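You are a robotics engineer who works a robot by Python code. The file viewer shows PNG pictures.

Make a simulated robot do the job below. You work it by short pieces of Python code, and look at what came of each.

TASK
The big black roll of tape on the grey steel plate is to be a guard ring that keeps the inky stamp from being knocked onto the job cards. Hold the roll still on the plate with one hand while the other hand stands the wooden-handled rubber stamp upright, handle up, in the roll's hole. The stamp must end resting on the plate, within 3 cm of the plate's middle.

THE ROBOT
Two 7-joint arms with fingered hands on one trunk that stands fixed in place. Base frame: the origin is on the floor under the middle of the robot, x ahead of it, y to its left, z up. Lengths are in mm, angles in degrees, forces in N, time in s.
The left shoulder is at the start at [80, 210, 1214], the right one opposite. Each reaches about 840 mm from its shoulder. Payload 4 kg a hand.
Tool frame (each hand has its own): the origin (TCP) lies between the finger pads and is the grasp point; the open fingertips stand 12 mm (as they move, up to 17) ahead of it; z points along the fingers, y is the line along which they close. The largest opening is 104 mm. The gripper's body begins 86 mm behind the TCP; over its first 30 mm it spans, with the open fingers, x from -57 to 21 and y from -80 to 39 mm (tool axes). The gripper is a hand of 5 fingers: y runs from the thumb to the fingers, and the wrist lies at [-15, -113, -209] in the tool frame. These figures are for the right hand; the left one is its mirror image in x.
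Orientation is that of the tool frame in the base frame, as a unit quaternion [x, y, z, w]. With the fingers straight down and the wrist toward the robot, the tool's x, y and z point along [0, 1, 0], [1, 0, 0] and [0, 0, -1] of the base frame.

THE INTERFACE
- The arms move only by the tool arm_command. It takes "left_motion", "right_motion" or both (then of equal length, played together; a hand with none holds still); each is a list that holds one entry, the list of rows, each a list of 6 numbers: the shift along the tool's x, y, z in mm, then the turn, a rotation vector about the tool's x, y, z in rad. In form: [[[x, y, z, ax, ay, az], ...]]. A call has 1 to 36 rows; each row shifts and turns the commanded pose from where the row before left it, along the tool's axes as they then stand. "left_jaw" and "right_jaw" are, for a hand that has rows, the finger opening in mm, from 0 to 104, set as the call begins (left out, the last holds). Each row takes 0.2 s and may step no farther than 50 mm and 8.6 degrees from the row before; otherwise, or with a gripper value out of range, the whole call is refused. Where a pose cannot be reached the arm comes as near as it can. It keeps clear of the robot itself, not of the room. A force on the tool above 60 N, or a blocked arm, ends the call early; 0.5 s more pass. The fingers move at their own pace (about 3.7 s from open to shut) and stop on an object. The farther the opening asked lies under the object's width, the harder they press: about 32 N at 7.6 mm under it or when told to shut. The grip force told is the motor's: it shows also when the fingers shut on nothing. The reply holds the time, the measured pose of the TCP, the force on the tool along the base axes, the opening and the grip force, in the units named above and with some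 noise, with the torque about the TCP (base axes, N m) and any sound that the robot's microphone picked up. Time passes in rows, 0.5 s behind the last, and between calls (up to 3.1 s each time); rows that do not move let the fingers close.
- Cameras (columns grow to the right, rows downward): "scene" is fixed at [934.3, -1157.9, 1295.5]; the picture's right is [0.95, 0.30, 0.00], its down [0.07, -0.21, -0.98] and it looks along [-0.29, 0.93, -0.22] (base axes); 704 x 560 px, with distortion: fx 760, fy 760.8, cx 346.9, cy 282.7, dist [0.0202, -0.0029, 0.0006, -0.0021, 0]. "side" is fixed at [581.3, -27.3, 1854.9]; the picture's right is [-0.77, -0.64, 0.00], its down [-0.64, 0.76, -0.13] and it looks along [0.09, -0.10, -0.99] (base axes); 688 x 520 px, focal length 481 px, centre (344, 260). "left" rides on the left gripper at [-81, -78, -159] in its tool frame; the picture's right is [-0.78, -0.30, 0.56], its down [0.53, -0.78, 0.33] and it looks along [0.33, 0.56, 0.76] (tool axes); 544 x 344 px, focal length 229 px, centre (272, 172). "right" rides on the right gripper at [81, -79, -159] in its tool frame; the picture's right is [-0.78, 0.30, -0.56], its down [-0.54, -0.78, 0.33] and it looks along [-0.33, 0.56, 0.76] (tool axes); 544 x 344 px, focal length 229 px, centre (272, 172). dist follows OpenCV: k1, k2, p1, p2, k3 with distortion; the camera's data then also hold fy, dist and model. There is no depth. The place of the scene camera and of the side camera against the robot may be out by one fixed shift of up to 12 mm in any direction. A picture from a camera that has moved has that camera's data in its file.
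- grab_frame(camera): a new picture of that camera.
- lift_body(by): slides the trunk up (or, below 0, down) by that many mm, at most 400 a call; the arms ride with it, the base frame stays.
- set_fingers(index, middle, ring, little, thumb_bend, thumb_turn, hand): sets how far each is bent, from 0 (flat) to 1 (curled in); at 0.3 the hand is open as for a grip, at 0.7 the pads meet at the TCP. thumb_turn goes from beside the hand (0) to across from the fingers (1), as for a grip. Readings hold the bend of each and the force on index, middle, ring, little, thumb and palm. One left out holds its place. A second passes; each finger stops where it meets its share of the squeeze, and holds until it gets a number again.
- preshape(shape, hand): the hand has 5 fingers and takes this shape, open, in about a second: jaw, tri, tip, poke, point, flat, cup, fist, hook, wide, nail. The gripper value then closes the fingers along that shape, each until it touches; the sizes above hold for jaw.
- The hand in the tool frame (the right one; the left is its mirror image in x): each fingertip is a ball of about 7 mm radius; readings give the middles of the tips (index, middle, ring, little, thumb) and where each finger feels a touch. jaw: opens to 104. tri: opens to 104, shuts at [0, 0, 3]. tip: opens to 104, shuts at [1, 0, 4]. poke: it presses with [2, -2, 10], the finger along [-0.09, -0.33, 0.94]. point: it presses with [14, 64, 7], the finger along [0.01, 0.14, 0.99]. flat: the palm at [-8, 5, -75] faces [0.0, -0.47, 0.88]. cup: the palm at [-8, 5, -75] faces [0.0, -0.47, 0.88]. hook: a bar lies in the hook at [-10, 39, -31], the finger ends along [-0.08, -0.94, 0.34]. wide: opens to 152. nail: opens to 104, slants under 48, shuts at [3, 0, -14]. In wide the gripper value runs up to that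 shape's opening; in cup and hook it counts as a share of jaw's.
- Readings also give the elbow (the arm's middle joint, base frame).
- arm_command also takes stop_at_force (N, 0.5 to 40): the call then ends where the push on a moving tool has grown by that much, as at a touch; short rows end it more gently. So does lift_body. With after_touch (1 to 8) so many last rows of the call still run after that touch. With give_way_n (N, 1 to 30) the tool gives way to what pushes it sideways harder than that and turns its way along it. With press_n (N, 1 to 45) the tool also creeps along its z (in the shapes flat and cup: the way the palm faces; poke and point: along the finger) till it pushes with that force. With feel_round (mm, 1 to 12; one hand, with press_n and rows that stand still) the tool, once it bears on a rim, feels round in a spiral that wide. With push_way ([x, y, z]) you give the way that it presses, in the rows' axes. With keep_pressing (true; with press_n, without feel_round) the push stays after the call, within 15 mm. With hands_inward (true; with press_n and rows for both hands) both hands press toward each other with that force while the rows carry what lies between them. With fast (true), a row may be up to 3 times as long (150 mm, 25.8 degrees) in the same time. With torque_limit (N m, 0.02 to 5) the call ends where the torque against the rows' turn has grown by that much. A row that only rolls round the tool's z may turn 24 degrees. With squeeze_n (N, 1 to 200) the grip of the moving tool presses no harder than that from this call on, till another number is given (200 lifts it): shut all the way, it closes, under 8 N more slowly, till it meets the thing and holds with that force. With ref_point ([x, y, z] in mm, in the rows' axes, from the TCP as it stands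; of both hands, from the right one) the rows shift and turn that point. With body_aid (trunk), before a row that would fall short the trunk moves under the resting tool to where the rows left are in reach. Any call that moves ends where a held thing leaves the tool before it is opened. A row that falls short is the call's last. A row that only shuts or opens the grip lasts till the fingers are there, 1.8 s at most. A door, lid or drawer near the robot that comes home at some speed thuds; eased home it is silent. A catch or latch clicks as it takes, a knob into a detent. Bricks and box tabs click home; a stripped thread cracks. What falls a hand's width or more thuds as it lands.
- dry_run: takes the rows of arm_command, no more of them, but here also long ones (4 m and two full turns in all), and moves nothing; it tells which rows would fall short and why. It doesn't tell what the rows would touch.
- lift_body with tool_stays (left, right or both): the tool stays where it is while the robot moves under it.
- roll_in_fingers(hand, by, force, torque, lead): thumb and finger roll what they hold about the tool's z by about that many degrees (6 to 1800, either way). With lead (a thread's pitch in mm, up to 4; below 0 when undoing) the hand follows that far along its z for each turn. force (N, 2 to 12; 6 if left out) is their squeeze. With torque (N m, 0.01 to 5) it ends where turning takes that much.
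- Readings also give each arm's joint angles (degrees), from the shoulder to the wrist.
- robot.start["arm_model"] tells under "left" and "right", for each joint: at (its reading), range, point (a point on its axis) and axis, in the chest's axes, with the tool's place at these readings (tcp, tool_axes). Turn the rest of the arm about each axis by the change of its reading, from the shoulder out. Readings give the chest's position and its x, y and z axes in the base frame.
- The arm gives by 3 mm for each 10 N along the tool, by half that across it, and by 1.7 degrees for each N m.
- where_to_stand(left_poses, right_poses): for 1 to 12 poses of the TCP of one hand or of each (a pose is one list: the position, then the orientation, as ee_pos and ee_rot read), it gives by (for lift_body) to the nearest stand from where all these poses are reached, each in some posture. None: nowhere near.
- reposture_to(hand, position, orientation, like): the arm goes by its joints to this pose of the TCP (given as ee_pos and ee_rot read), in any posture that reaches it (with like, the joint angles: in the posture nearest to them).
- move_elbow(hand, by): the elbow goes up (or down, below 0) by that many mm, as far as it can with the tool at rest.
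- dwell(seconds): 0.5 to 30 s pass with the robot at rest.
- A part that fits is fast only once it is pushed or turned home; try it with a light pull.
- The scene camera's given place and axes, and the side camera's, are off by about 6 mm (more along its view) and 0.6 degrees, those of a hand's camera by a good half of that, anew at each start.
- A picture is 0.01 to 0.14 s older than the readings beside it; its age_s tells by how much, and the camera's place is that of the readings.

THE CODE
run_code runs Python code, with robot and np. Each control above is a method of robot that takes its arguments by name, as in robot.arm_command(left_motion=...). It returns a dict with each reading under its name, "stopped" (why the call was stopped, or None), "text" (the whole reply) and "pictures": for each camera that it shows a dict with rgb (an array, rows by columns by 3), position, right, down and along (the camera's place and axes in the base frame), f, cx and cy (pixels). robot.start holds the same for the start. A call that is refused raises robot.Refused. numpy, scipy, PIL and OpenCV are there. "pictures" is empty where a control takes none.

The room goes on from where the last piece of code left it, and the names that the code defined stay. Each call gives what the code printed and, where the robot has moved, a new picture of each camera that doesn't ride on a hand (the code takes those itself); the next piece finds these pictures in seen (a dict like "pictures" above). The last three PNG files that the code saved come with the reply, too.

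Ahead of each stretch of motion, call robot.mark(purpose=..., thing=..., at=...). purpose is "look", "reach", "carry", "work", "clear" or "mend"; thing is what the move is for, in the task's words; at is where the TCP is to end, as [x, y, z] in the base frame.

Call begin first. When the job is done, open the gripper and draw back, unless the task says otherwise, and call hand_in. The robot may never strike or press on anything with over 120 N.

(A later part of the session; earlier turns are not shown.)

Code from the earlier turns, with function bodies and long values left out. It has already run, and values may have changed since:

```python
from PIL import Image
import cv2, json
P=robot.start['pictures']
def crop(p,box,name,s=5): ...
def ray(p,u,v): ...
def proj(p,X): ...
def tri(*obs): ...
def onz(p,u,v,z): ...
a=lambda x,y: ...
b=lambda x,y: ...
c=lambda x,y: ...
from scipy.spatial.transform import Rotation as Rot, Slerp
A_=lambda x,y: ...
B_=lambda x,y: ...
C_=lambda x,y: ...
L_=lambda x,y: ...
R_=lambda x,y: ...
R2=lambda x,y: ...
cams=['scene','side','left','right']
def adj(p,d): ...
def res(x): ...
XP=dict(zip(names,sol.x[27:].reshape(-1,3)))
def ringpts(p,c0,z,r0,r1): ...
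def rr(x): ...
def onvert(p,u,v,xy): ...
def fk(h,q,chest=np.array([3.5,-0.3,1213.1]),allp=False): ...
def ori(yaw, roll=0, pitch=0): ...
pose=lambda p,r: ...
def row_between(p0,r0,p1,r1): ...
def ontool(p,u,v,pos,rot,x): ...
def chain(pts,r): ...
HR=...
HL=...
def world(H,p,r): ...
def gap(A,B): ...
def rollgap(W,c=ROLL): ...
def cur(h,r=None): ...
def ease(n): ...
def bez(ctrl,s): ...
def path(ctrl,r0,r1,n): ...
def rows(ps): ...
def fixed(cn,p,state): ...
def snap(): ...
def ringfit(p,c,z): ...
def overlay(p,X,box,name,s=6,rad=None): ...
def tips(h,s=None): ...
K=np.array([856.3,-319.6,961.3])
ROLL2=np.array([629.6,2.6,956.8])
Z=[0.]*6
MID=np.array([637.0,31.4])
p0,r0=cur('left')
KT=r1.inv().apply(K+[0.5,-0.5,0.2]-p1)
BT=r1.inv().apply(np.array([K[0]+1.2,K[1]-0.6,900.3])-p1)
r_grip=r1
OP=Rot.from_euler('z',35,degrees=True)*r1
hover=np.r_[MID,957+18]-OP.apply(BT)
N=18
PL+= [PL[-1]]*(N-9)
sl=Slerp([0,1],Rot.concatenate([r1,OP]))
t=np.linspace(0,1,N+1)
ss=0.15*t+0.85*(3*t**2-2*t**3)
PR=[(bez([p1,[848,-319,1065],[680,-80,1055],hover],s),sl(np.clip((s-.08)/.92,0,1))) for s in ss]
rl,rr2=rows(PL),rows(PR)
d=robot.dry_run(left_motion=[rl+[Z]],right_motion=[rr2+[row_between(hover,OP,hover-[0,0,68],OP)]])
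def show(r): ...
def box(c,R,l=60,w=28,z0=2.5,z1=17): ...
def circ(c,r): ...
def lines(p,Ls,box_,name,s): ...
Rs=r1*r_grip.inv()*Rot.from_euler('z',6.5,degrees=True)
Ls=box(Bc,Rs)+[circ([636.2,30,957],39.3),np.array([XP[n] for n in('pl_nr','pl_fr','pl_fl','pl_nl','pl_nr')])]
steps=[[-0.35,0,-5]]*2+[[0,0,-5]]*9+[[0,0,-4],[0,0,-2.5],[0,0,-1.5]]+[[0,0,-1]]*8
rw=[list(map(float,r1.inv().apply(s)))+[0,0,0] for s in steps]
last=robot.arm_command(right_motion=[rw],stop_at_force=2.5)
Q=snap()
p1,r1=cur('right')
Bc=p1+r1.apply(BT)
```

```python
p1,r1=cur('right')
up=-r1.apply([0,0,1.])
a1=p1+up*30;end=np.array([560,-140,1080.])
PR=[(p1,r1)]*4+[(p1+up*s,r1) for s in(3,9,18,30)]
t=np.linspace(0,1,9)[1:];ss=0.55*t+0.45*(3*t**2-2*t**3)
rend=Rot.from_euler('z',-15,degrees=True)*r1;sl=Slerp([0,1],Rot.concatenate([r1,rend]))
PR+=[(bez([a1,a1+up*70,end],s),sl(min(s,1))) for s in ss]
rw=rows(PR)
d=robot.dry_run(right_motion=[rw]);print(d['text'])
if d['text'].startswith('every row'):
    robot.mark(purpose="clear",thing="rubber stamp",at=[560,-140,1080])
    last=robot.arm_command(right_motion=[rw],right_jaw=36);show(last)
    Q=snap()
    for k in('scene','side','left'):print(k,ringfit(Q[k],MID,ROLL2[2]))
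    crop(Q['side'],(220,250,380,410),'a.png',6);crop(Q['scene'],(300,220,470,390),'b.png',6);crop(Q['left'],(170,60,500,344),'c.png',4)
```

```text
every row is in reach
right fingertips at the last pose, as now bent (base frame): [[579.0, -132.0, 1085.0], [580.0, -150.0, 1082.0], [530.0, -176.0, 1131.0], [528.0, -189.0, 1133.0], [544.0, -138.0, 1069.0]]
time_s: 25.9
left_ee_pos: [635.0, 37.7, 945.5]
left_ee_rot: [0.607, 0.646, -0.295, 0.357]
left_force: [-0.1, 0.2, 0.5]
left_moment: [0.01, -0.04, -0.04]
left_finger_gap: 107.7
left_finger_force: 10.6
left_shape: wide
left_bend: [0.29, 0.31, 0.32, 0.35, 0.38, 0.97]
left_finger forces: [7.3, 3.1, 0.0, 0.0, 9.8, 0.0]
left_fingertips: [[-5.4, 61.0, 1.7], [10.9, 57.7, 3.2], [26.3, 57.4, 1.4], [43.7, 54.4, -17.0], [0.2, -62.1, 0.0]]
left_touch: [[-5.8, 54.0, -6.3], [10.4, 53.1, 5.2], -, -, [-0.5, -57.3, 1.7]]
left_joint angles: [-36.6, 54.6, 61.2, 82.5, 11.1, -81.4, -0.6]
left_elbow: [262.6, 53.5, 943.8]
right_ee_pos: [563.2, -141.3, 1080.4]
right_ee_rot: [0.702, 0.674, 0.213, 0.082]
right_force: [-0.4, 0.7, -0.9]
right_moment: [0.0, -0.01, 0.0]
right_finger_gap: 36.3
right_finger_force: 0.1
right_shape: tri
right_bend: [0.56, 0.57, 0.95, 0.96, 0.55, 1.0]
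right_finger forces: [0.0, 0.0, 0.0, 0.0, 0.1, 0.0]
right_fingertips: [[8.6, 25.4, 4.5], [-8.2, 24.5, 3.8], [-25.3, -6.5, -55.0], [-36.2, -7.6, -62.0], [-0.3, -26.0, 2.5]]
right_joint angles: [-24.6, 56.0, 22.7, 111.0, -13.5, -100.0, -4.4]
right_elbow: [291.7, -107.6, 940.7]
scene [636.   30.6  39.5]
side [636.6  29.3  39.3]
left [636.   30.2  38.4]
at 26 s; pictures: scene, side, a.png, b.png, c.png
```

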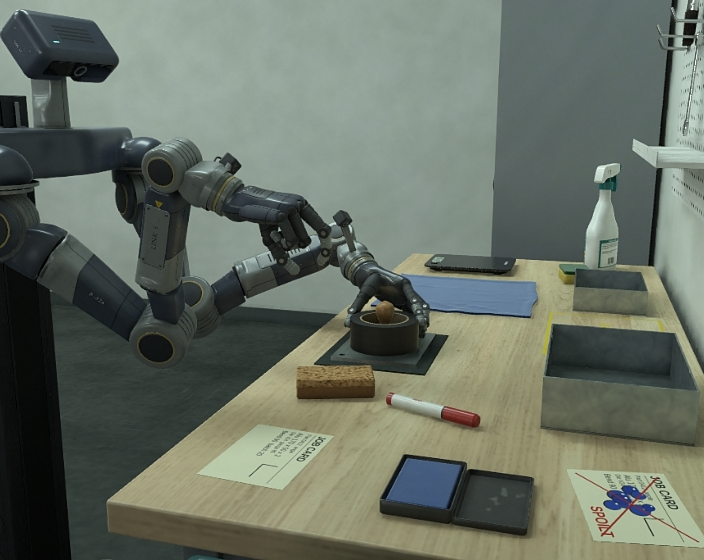

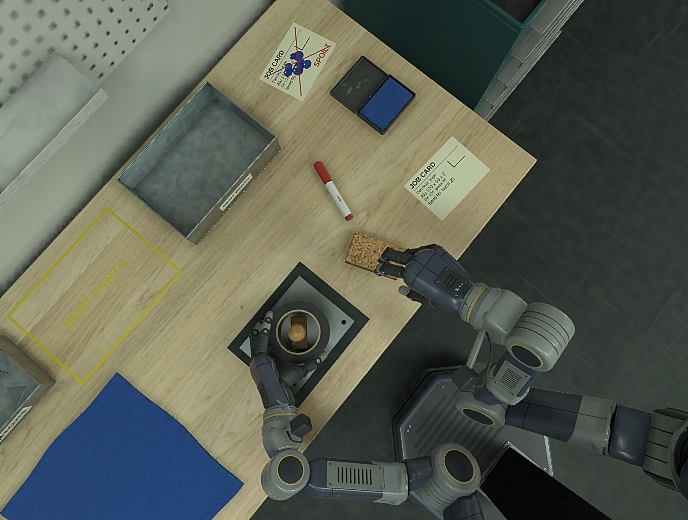

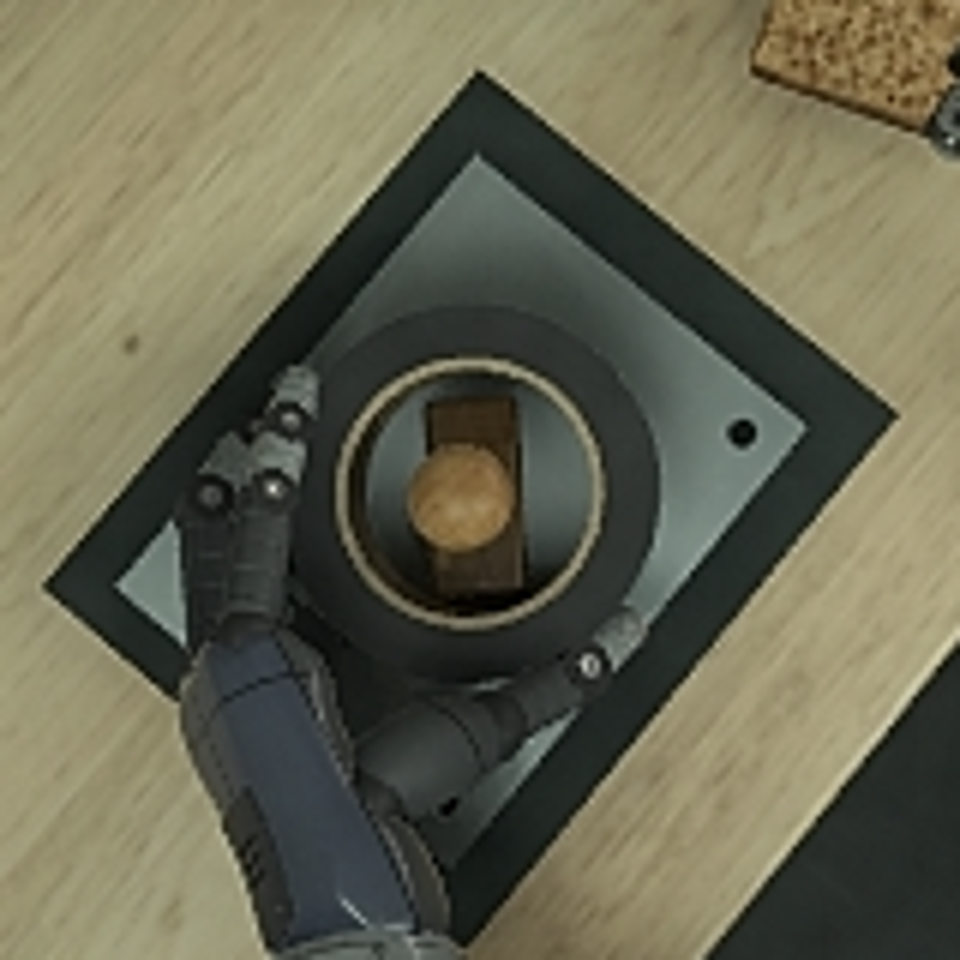

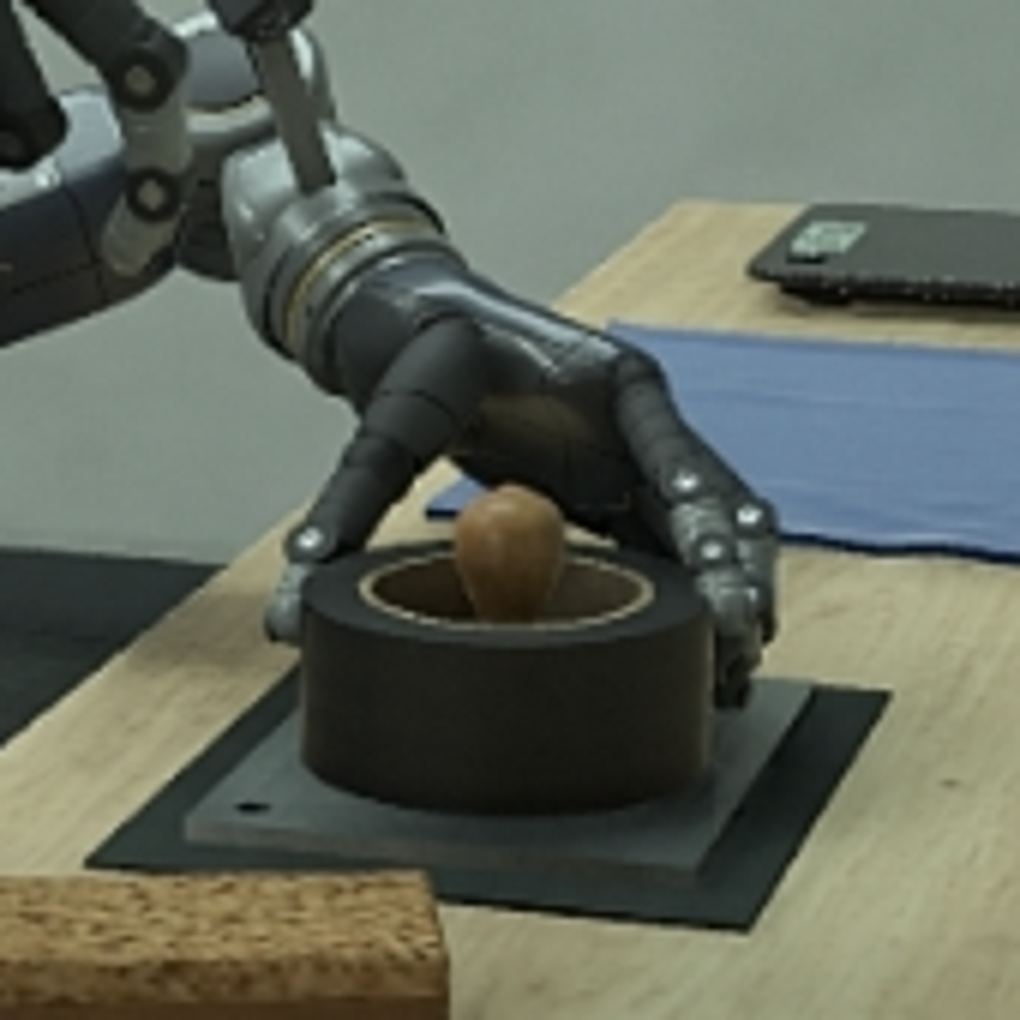

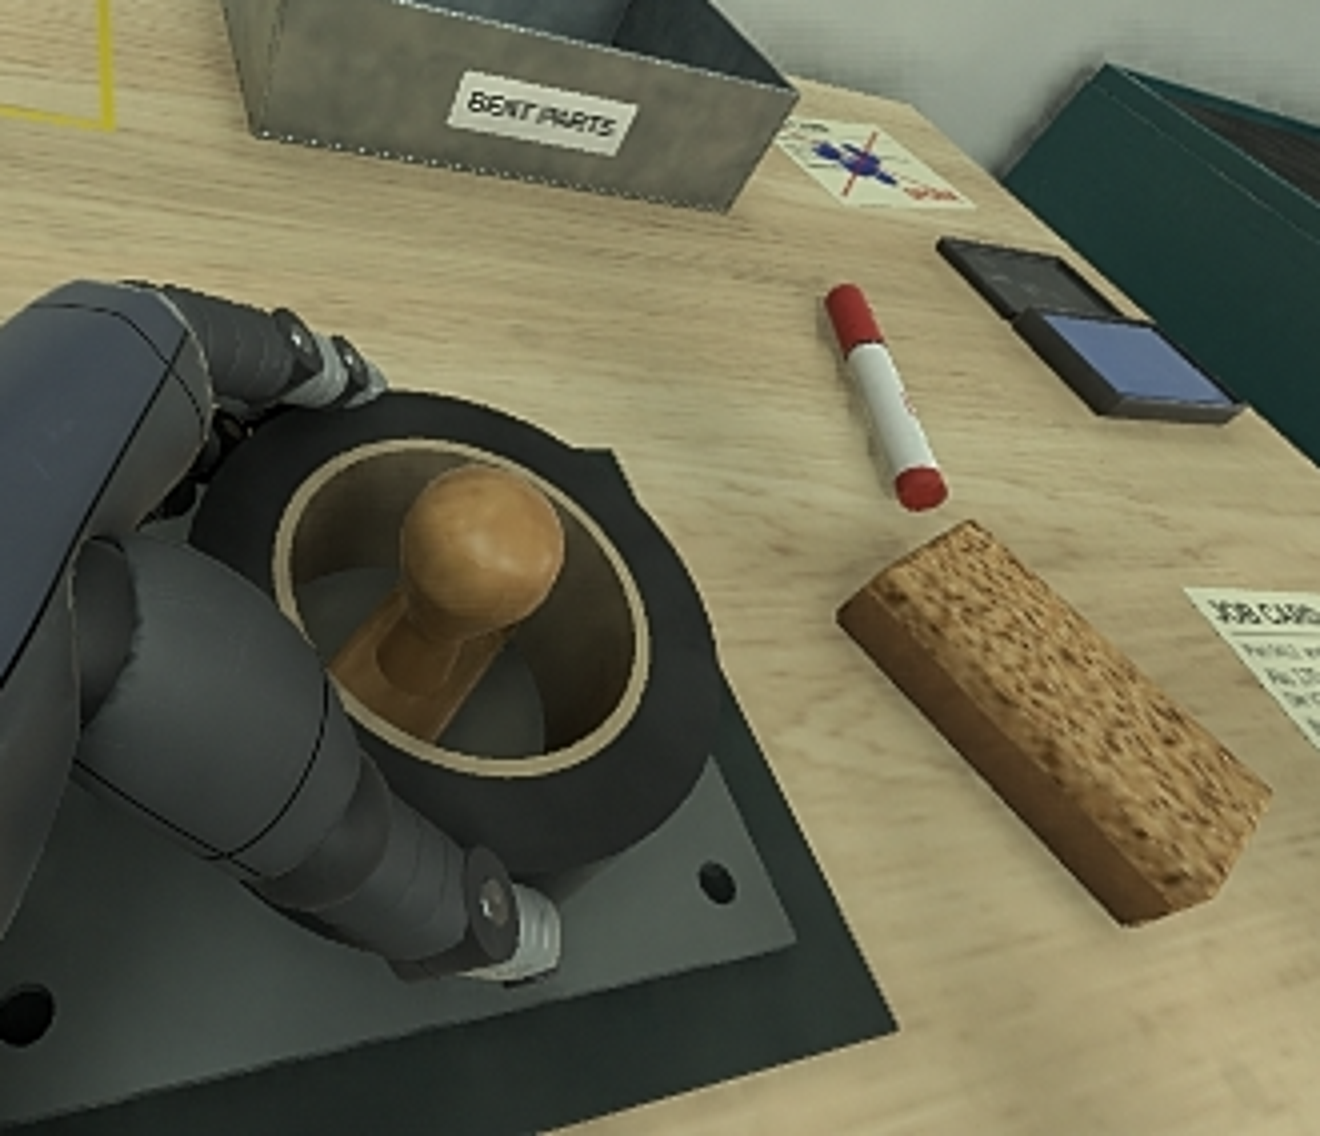

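```python
p0,r0=cur('left')
up=-r0.apply([0,0,1.]);end=np.array([595,165,1055.])
rend=ori(5,-45,-10)
PL=[(p0,r0)]*4+path([p0,p0+up*75,end],r0,rend,9)
rw=rows(PL)
d=robot.dry_run(left_motion=[rw]);print(d['text'])
if d['text'].startswith('every row'):
    robot.mark(purpose="clear",thing="roll of tape",at=[595,165,1055])
    last=robot.arm_command(left_motion=[rw],left_jaw=140);show(last)
    Q=snap()
    for k in('scene','side'):print(k,ringfit(Q[k],MID,ROLL2[2]))
    crop(Q['side'],(220,250,380,420),'a.png',6);crop(Q['scene'],(300,220,470,390),'b.png',6)
    df=np.abs(Q['side']['rgb'].astype(int)-P['side']['rgb']).clip(0,85).astype(np.uint8)*3
    Image.fromarray(df).save('c.png')
```

```text
every row is in reach
left fingertips at the last pose, as now bent (base frame): [[656.0, 164.0, 1068.0], [654.0, 174.0, 1054.0], [654.0, 188.0, 1045.0], [648.0, 211.0, 1046.0], [535.0, 159.0, 1043.0]]
time_s: 29.9
left_ee_pos: [597.5, 166.1, 1055.1]
left_ee_rot: [0.648, 0.655, -0.198, 0.335]
left_force: [1.2, 0.3, -0.2]
left_moment: [-0.02, 0.01, -0.05]
left_finger_gap: 139.6
left_finger_force: 0.0
left_shape: wide
left_bend: [0.19, 0.2, 0.18, 0.09, 0.0, 1.0]
left_finger forces: [0.1, 0.0, 0.1, 0.0, 0.0, 0.0]
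left_fingertips: [[-6.0, 75.8, -8.8], [10.8, 76.7, -7.4], [28.1, 78.3, -12.2], [43.2, 71.6, -30.3], [-1.6, -77.5, -9.0]]
left_joint angles: [-19.4, 65.4, 51.5, 93.6, 6.2, -105.7, -5.7]
left_elbow: [325.7, 106.3, 987.4]
right_ee_pos: [562.8, -142.2, 1078.6]
right_ee_rot: [0.702, 0.674, 0.213, 0.082]
right_force: [0.4, 0.0, -0.2]
right_moment: [-0.01, 0.01, 0.02]
right_finger_gap: 36.3
right_finger_force: 0.1
right_shape: tri
right_bend: [0.56, 0.57, 0.95, 0.96, 0.55, 1.0]
right_finger forces: [0.1, 0.0, 0.0, 0.1, 0.1, 0.1]
right_fingertips: [[8.6, 25.4, 4.5], [-8.2, 24.5, 3.8], [-25.3, -6.5, -55.0], [-36.2, -7.6, -62.0], [-0.3, -26.0, 2.5]]
right_joint angles: [-24.6, 56.1, 22.6, 111.0, -13.6, -100.0, -4.3]
right_elbow: [291.7, -107.6, 940.7]
scene [635.   30.5  39.5]
side [635.6  28.9  39.3]
at 30 s; pictures: scene, side, a.png, b.png, c.png
```

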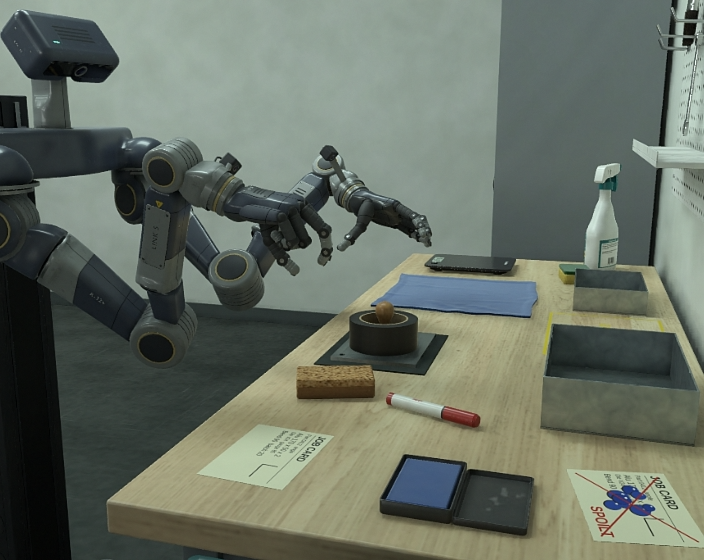

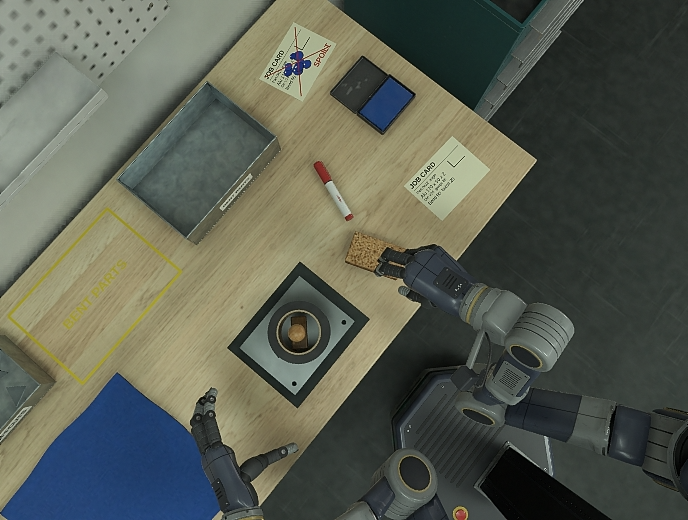

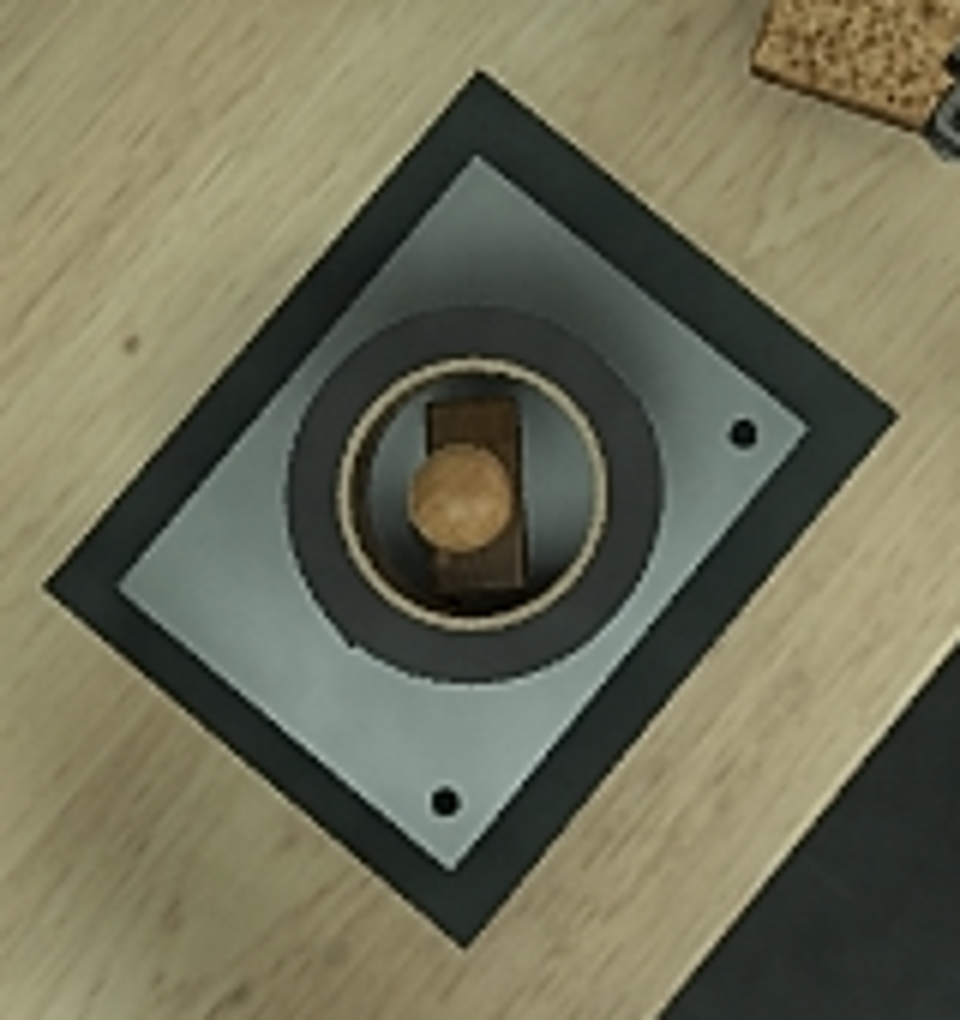

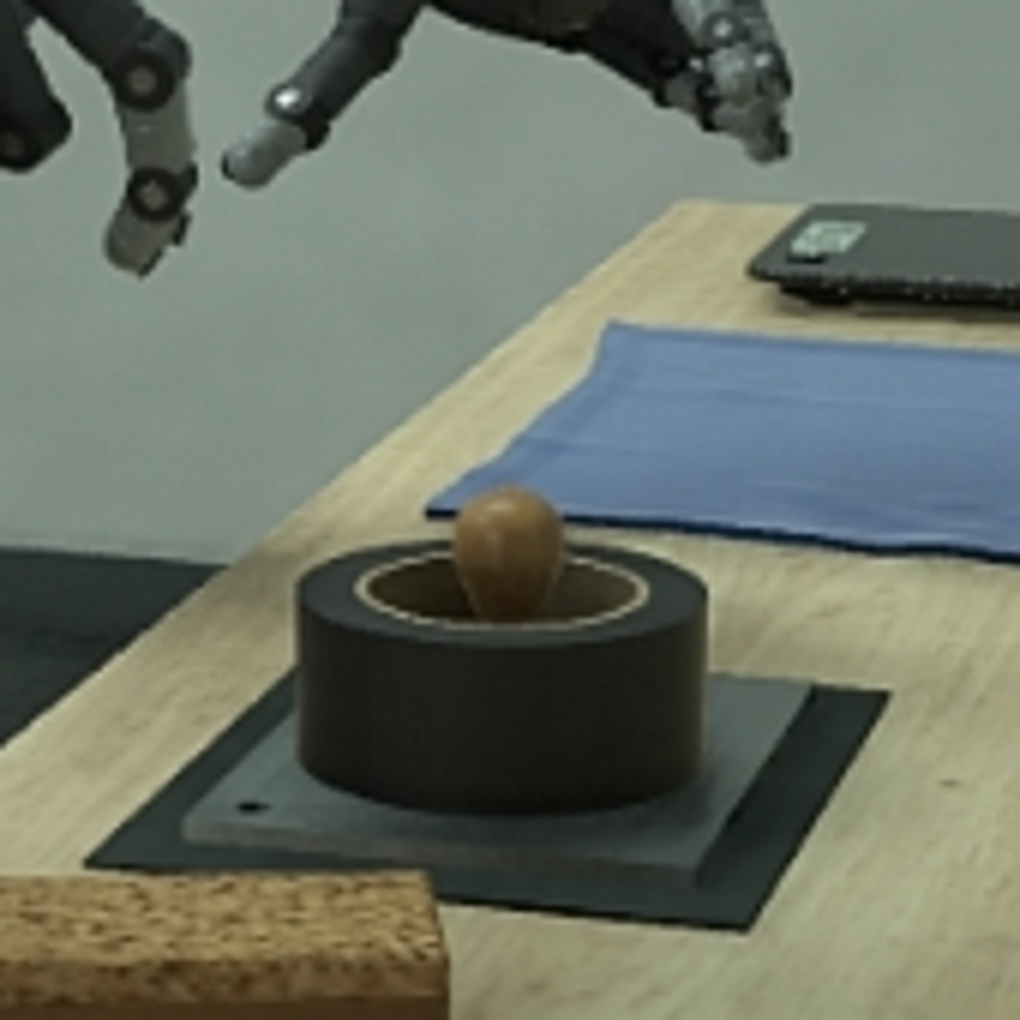

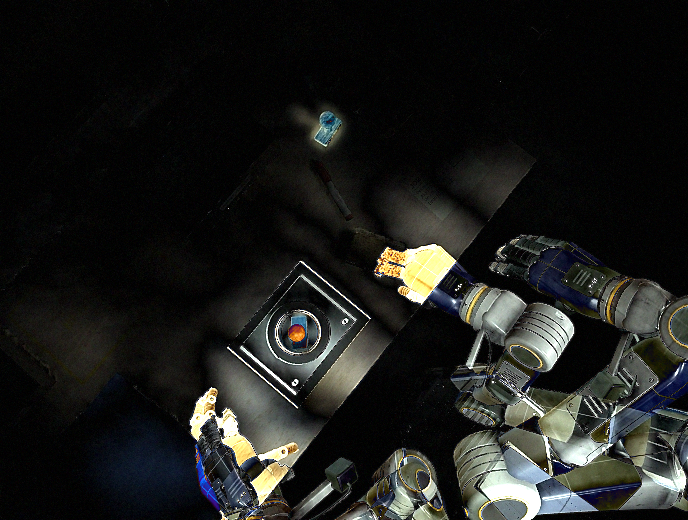

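```python
sd_=lambda x,y:(Q['side'],220+x/6,250+y/6)
pm=np.mean([onz(*sd_(*uv),909.2) for uv in[(477,154),(810,428),(452,871),(116,585)]],0)
kn,e=tri(sd_(461,498),(Q['scene'],300+509/6,220+540/6))
ft=np.mean([onz(*sd_(*uv),925) for uv in[(425,401),(518,396),(527,590),(433,595)]],0)
print('plate middle',pm.round(1),'moved',np.linalg.norm(pm[:2]-MID).round(1),'knob',kn,e,'foot',ft.round(1),'off middle',np.linalg.norm(ft[:2]-pm[:2]).round(1))
```

```text
plate middle [637.7  37.  909.2] moved 5.7 knob [636.6  31.3 970.9] [0.0, 0.0] foot [636.4  30.9 925. ] off middle 6.3
at 30 s; pictures: none, as the robot has not moved
```

Request:
hand_in()

```text
Handed in.
```

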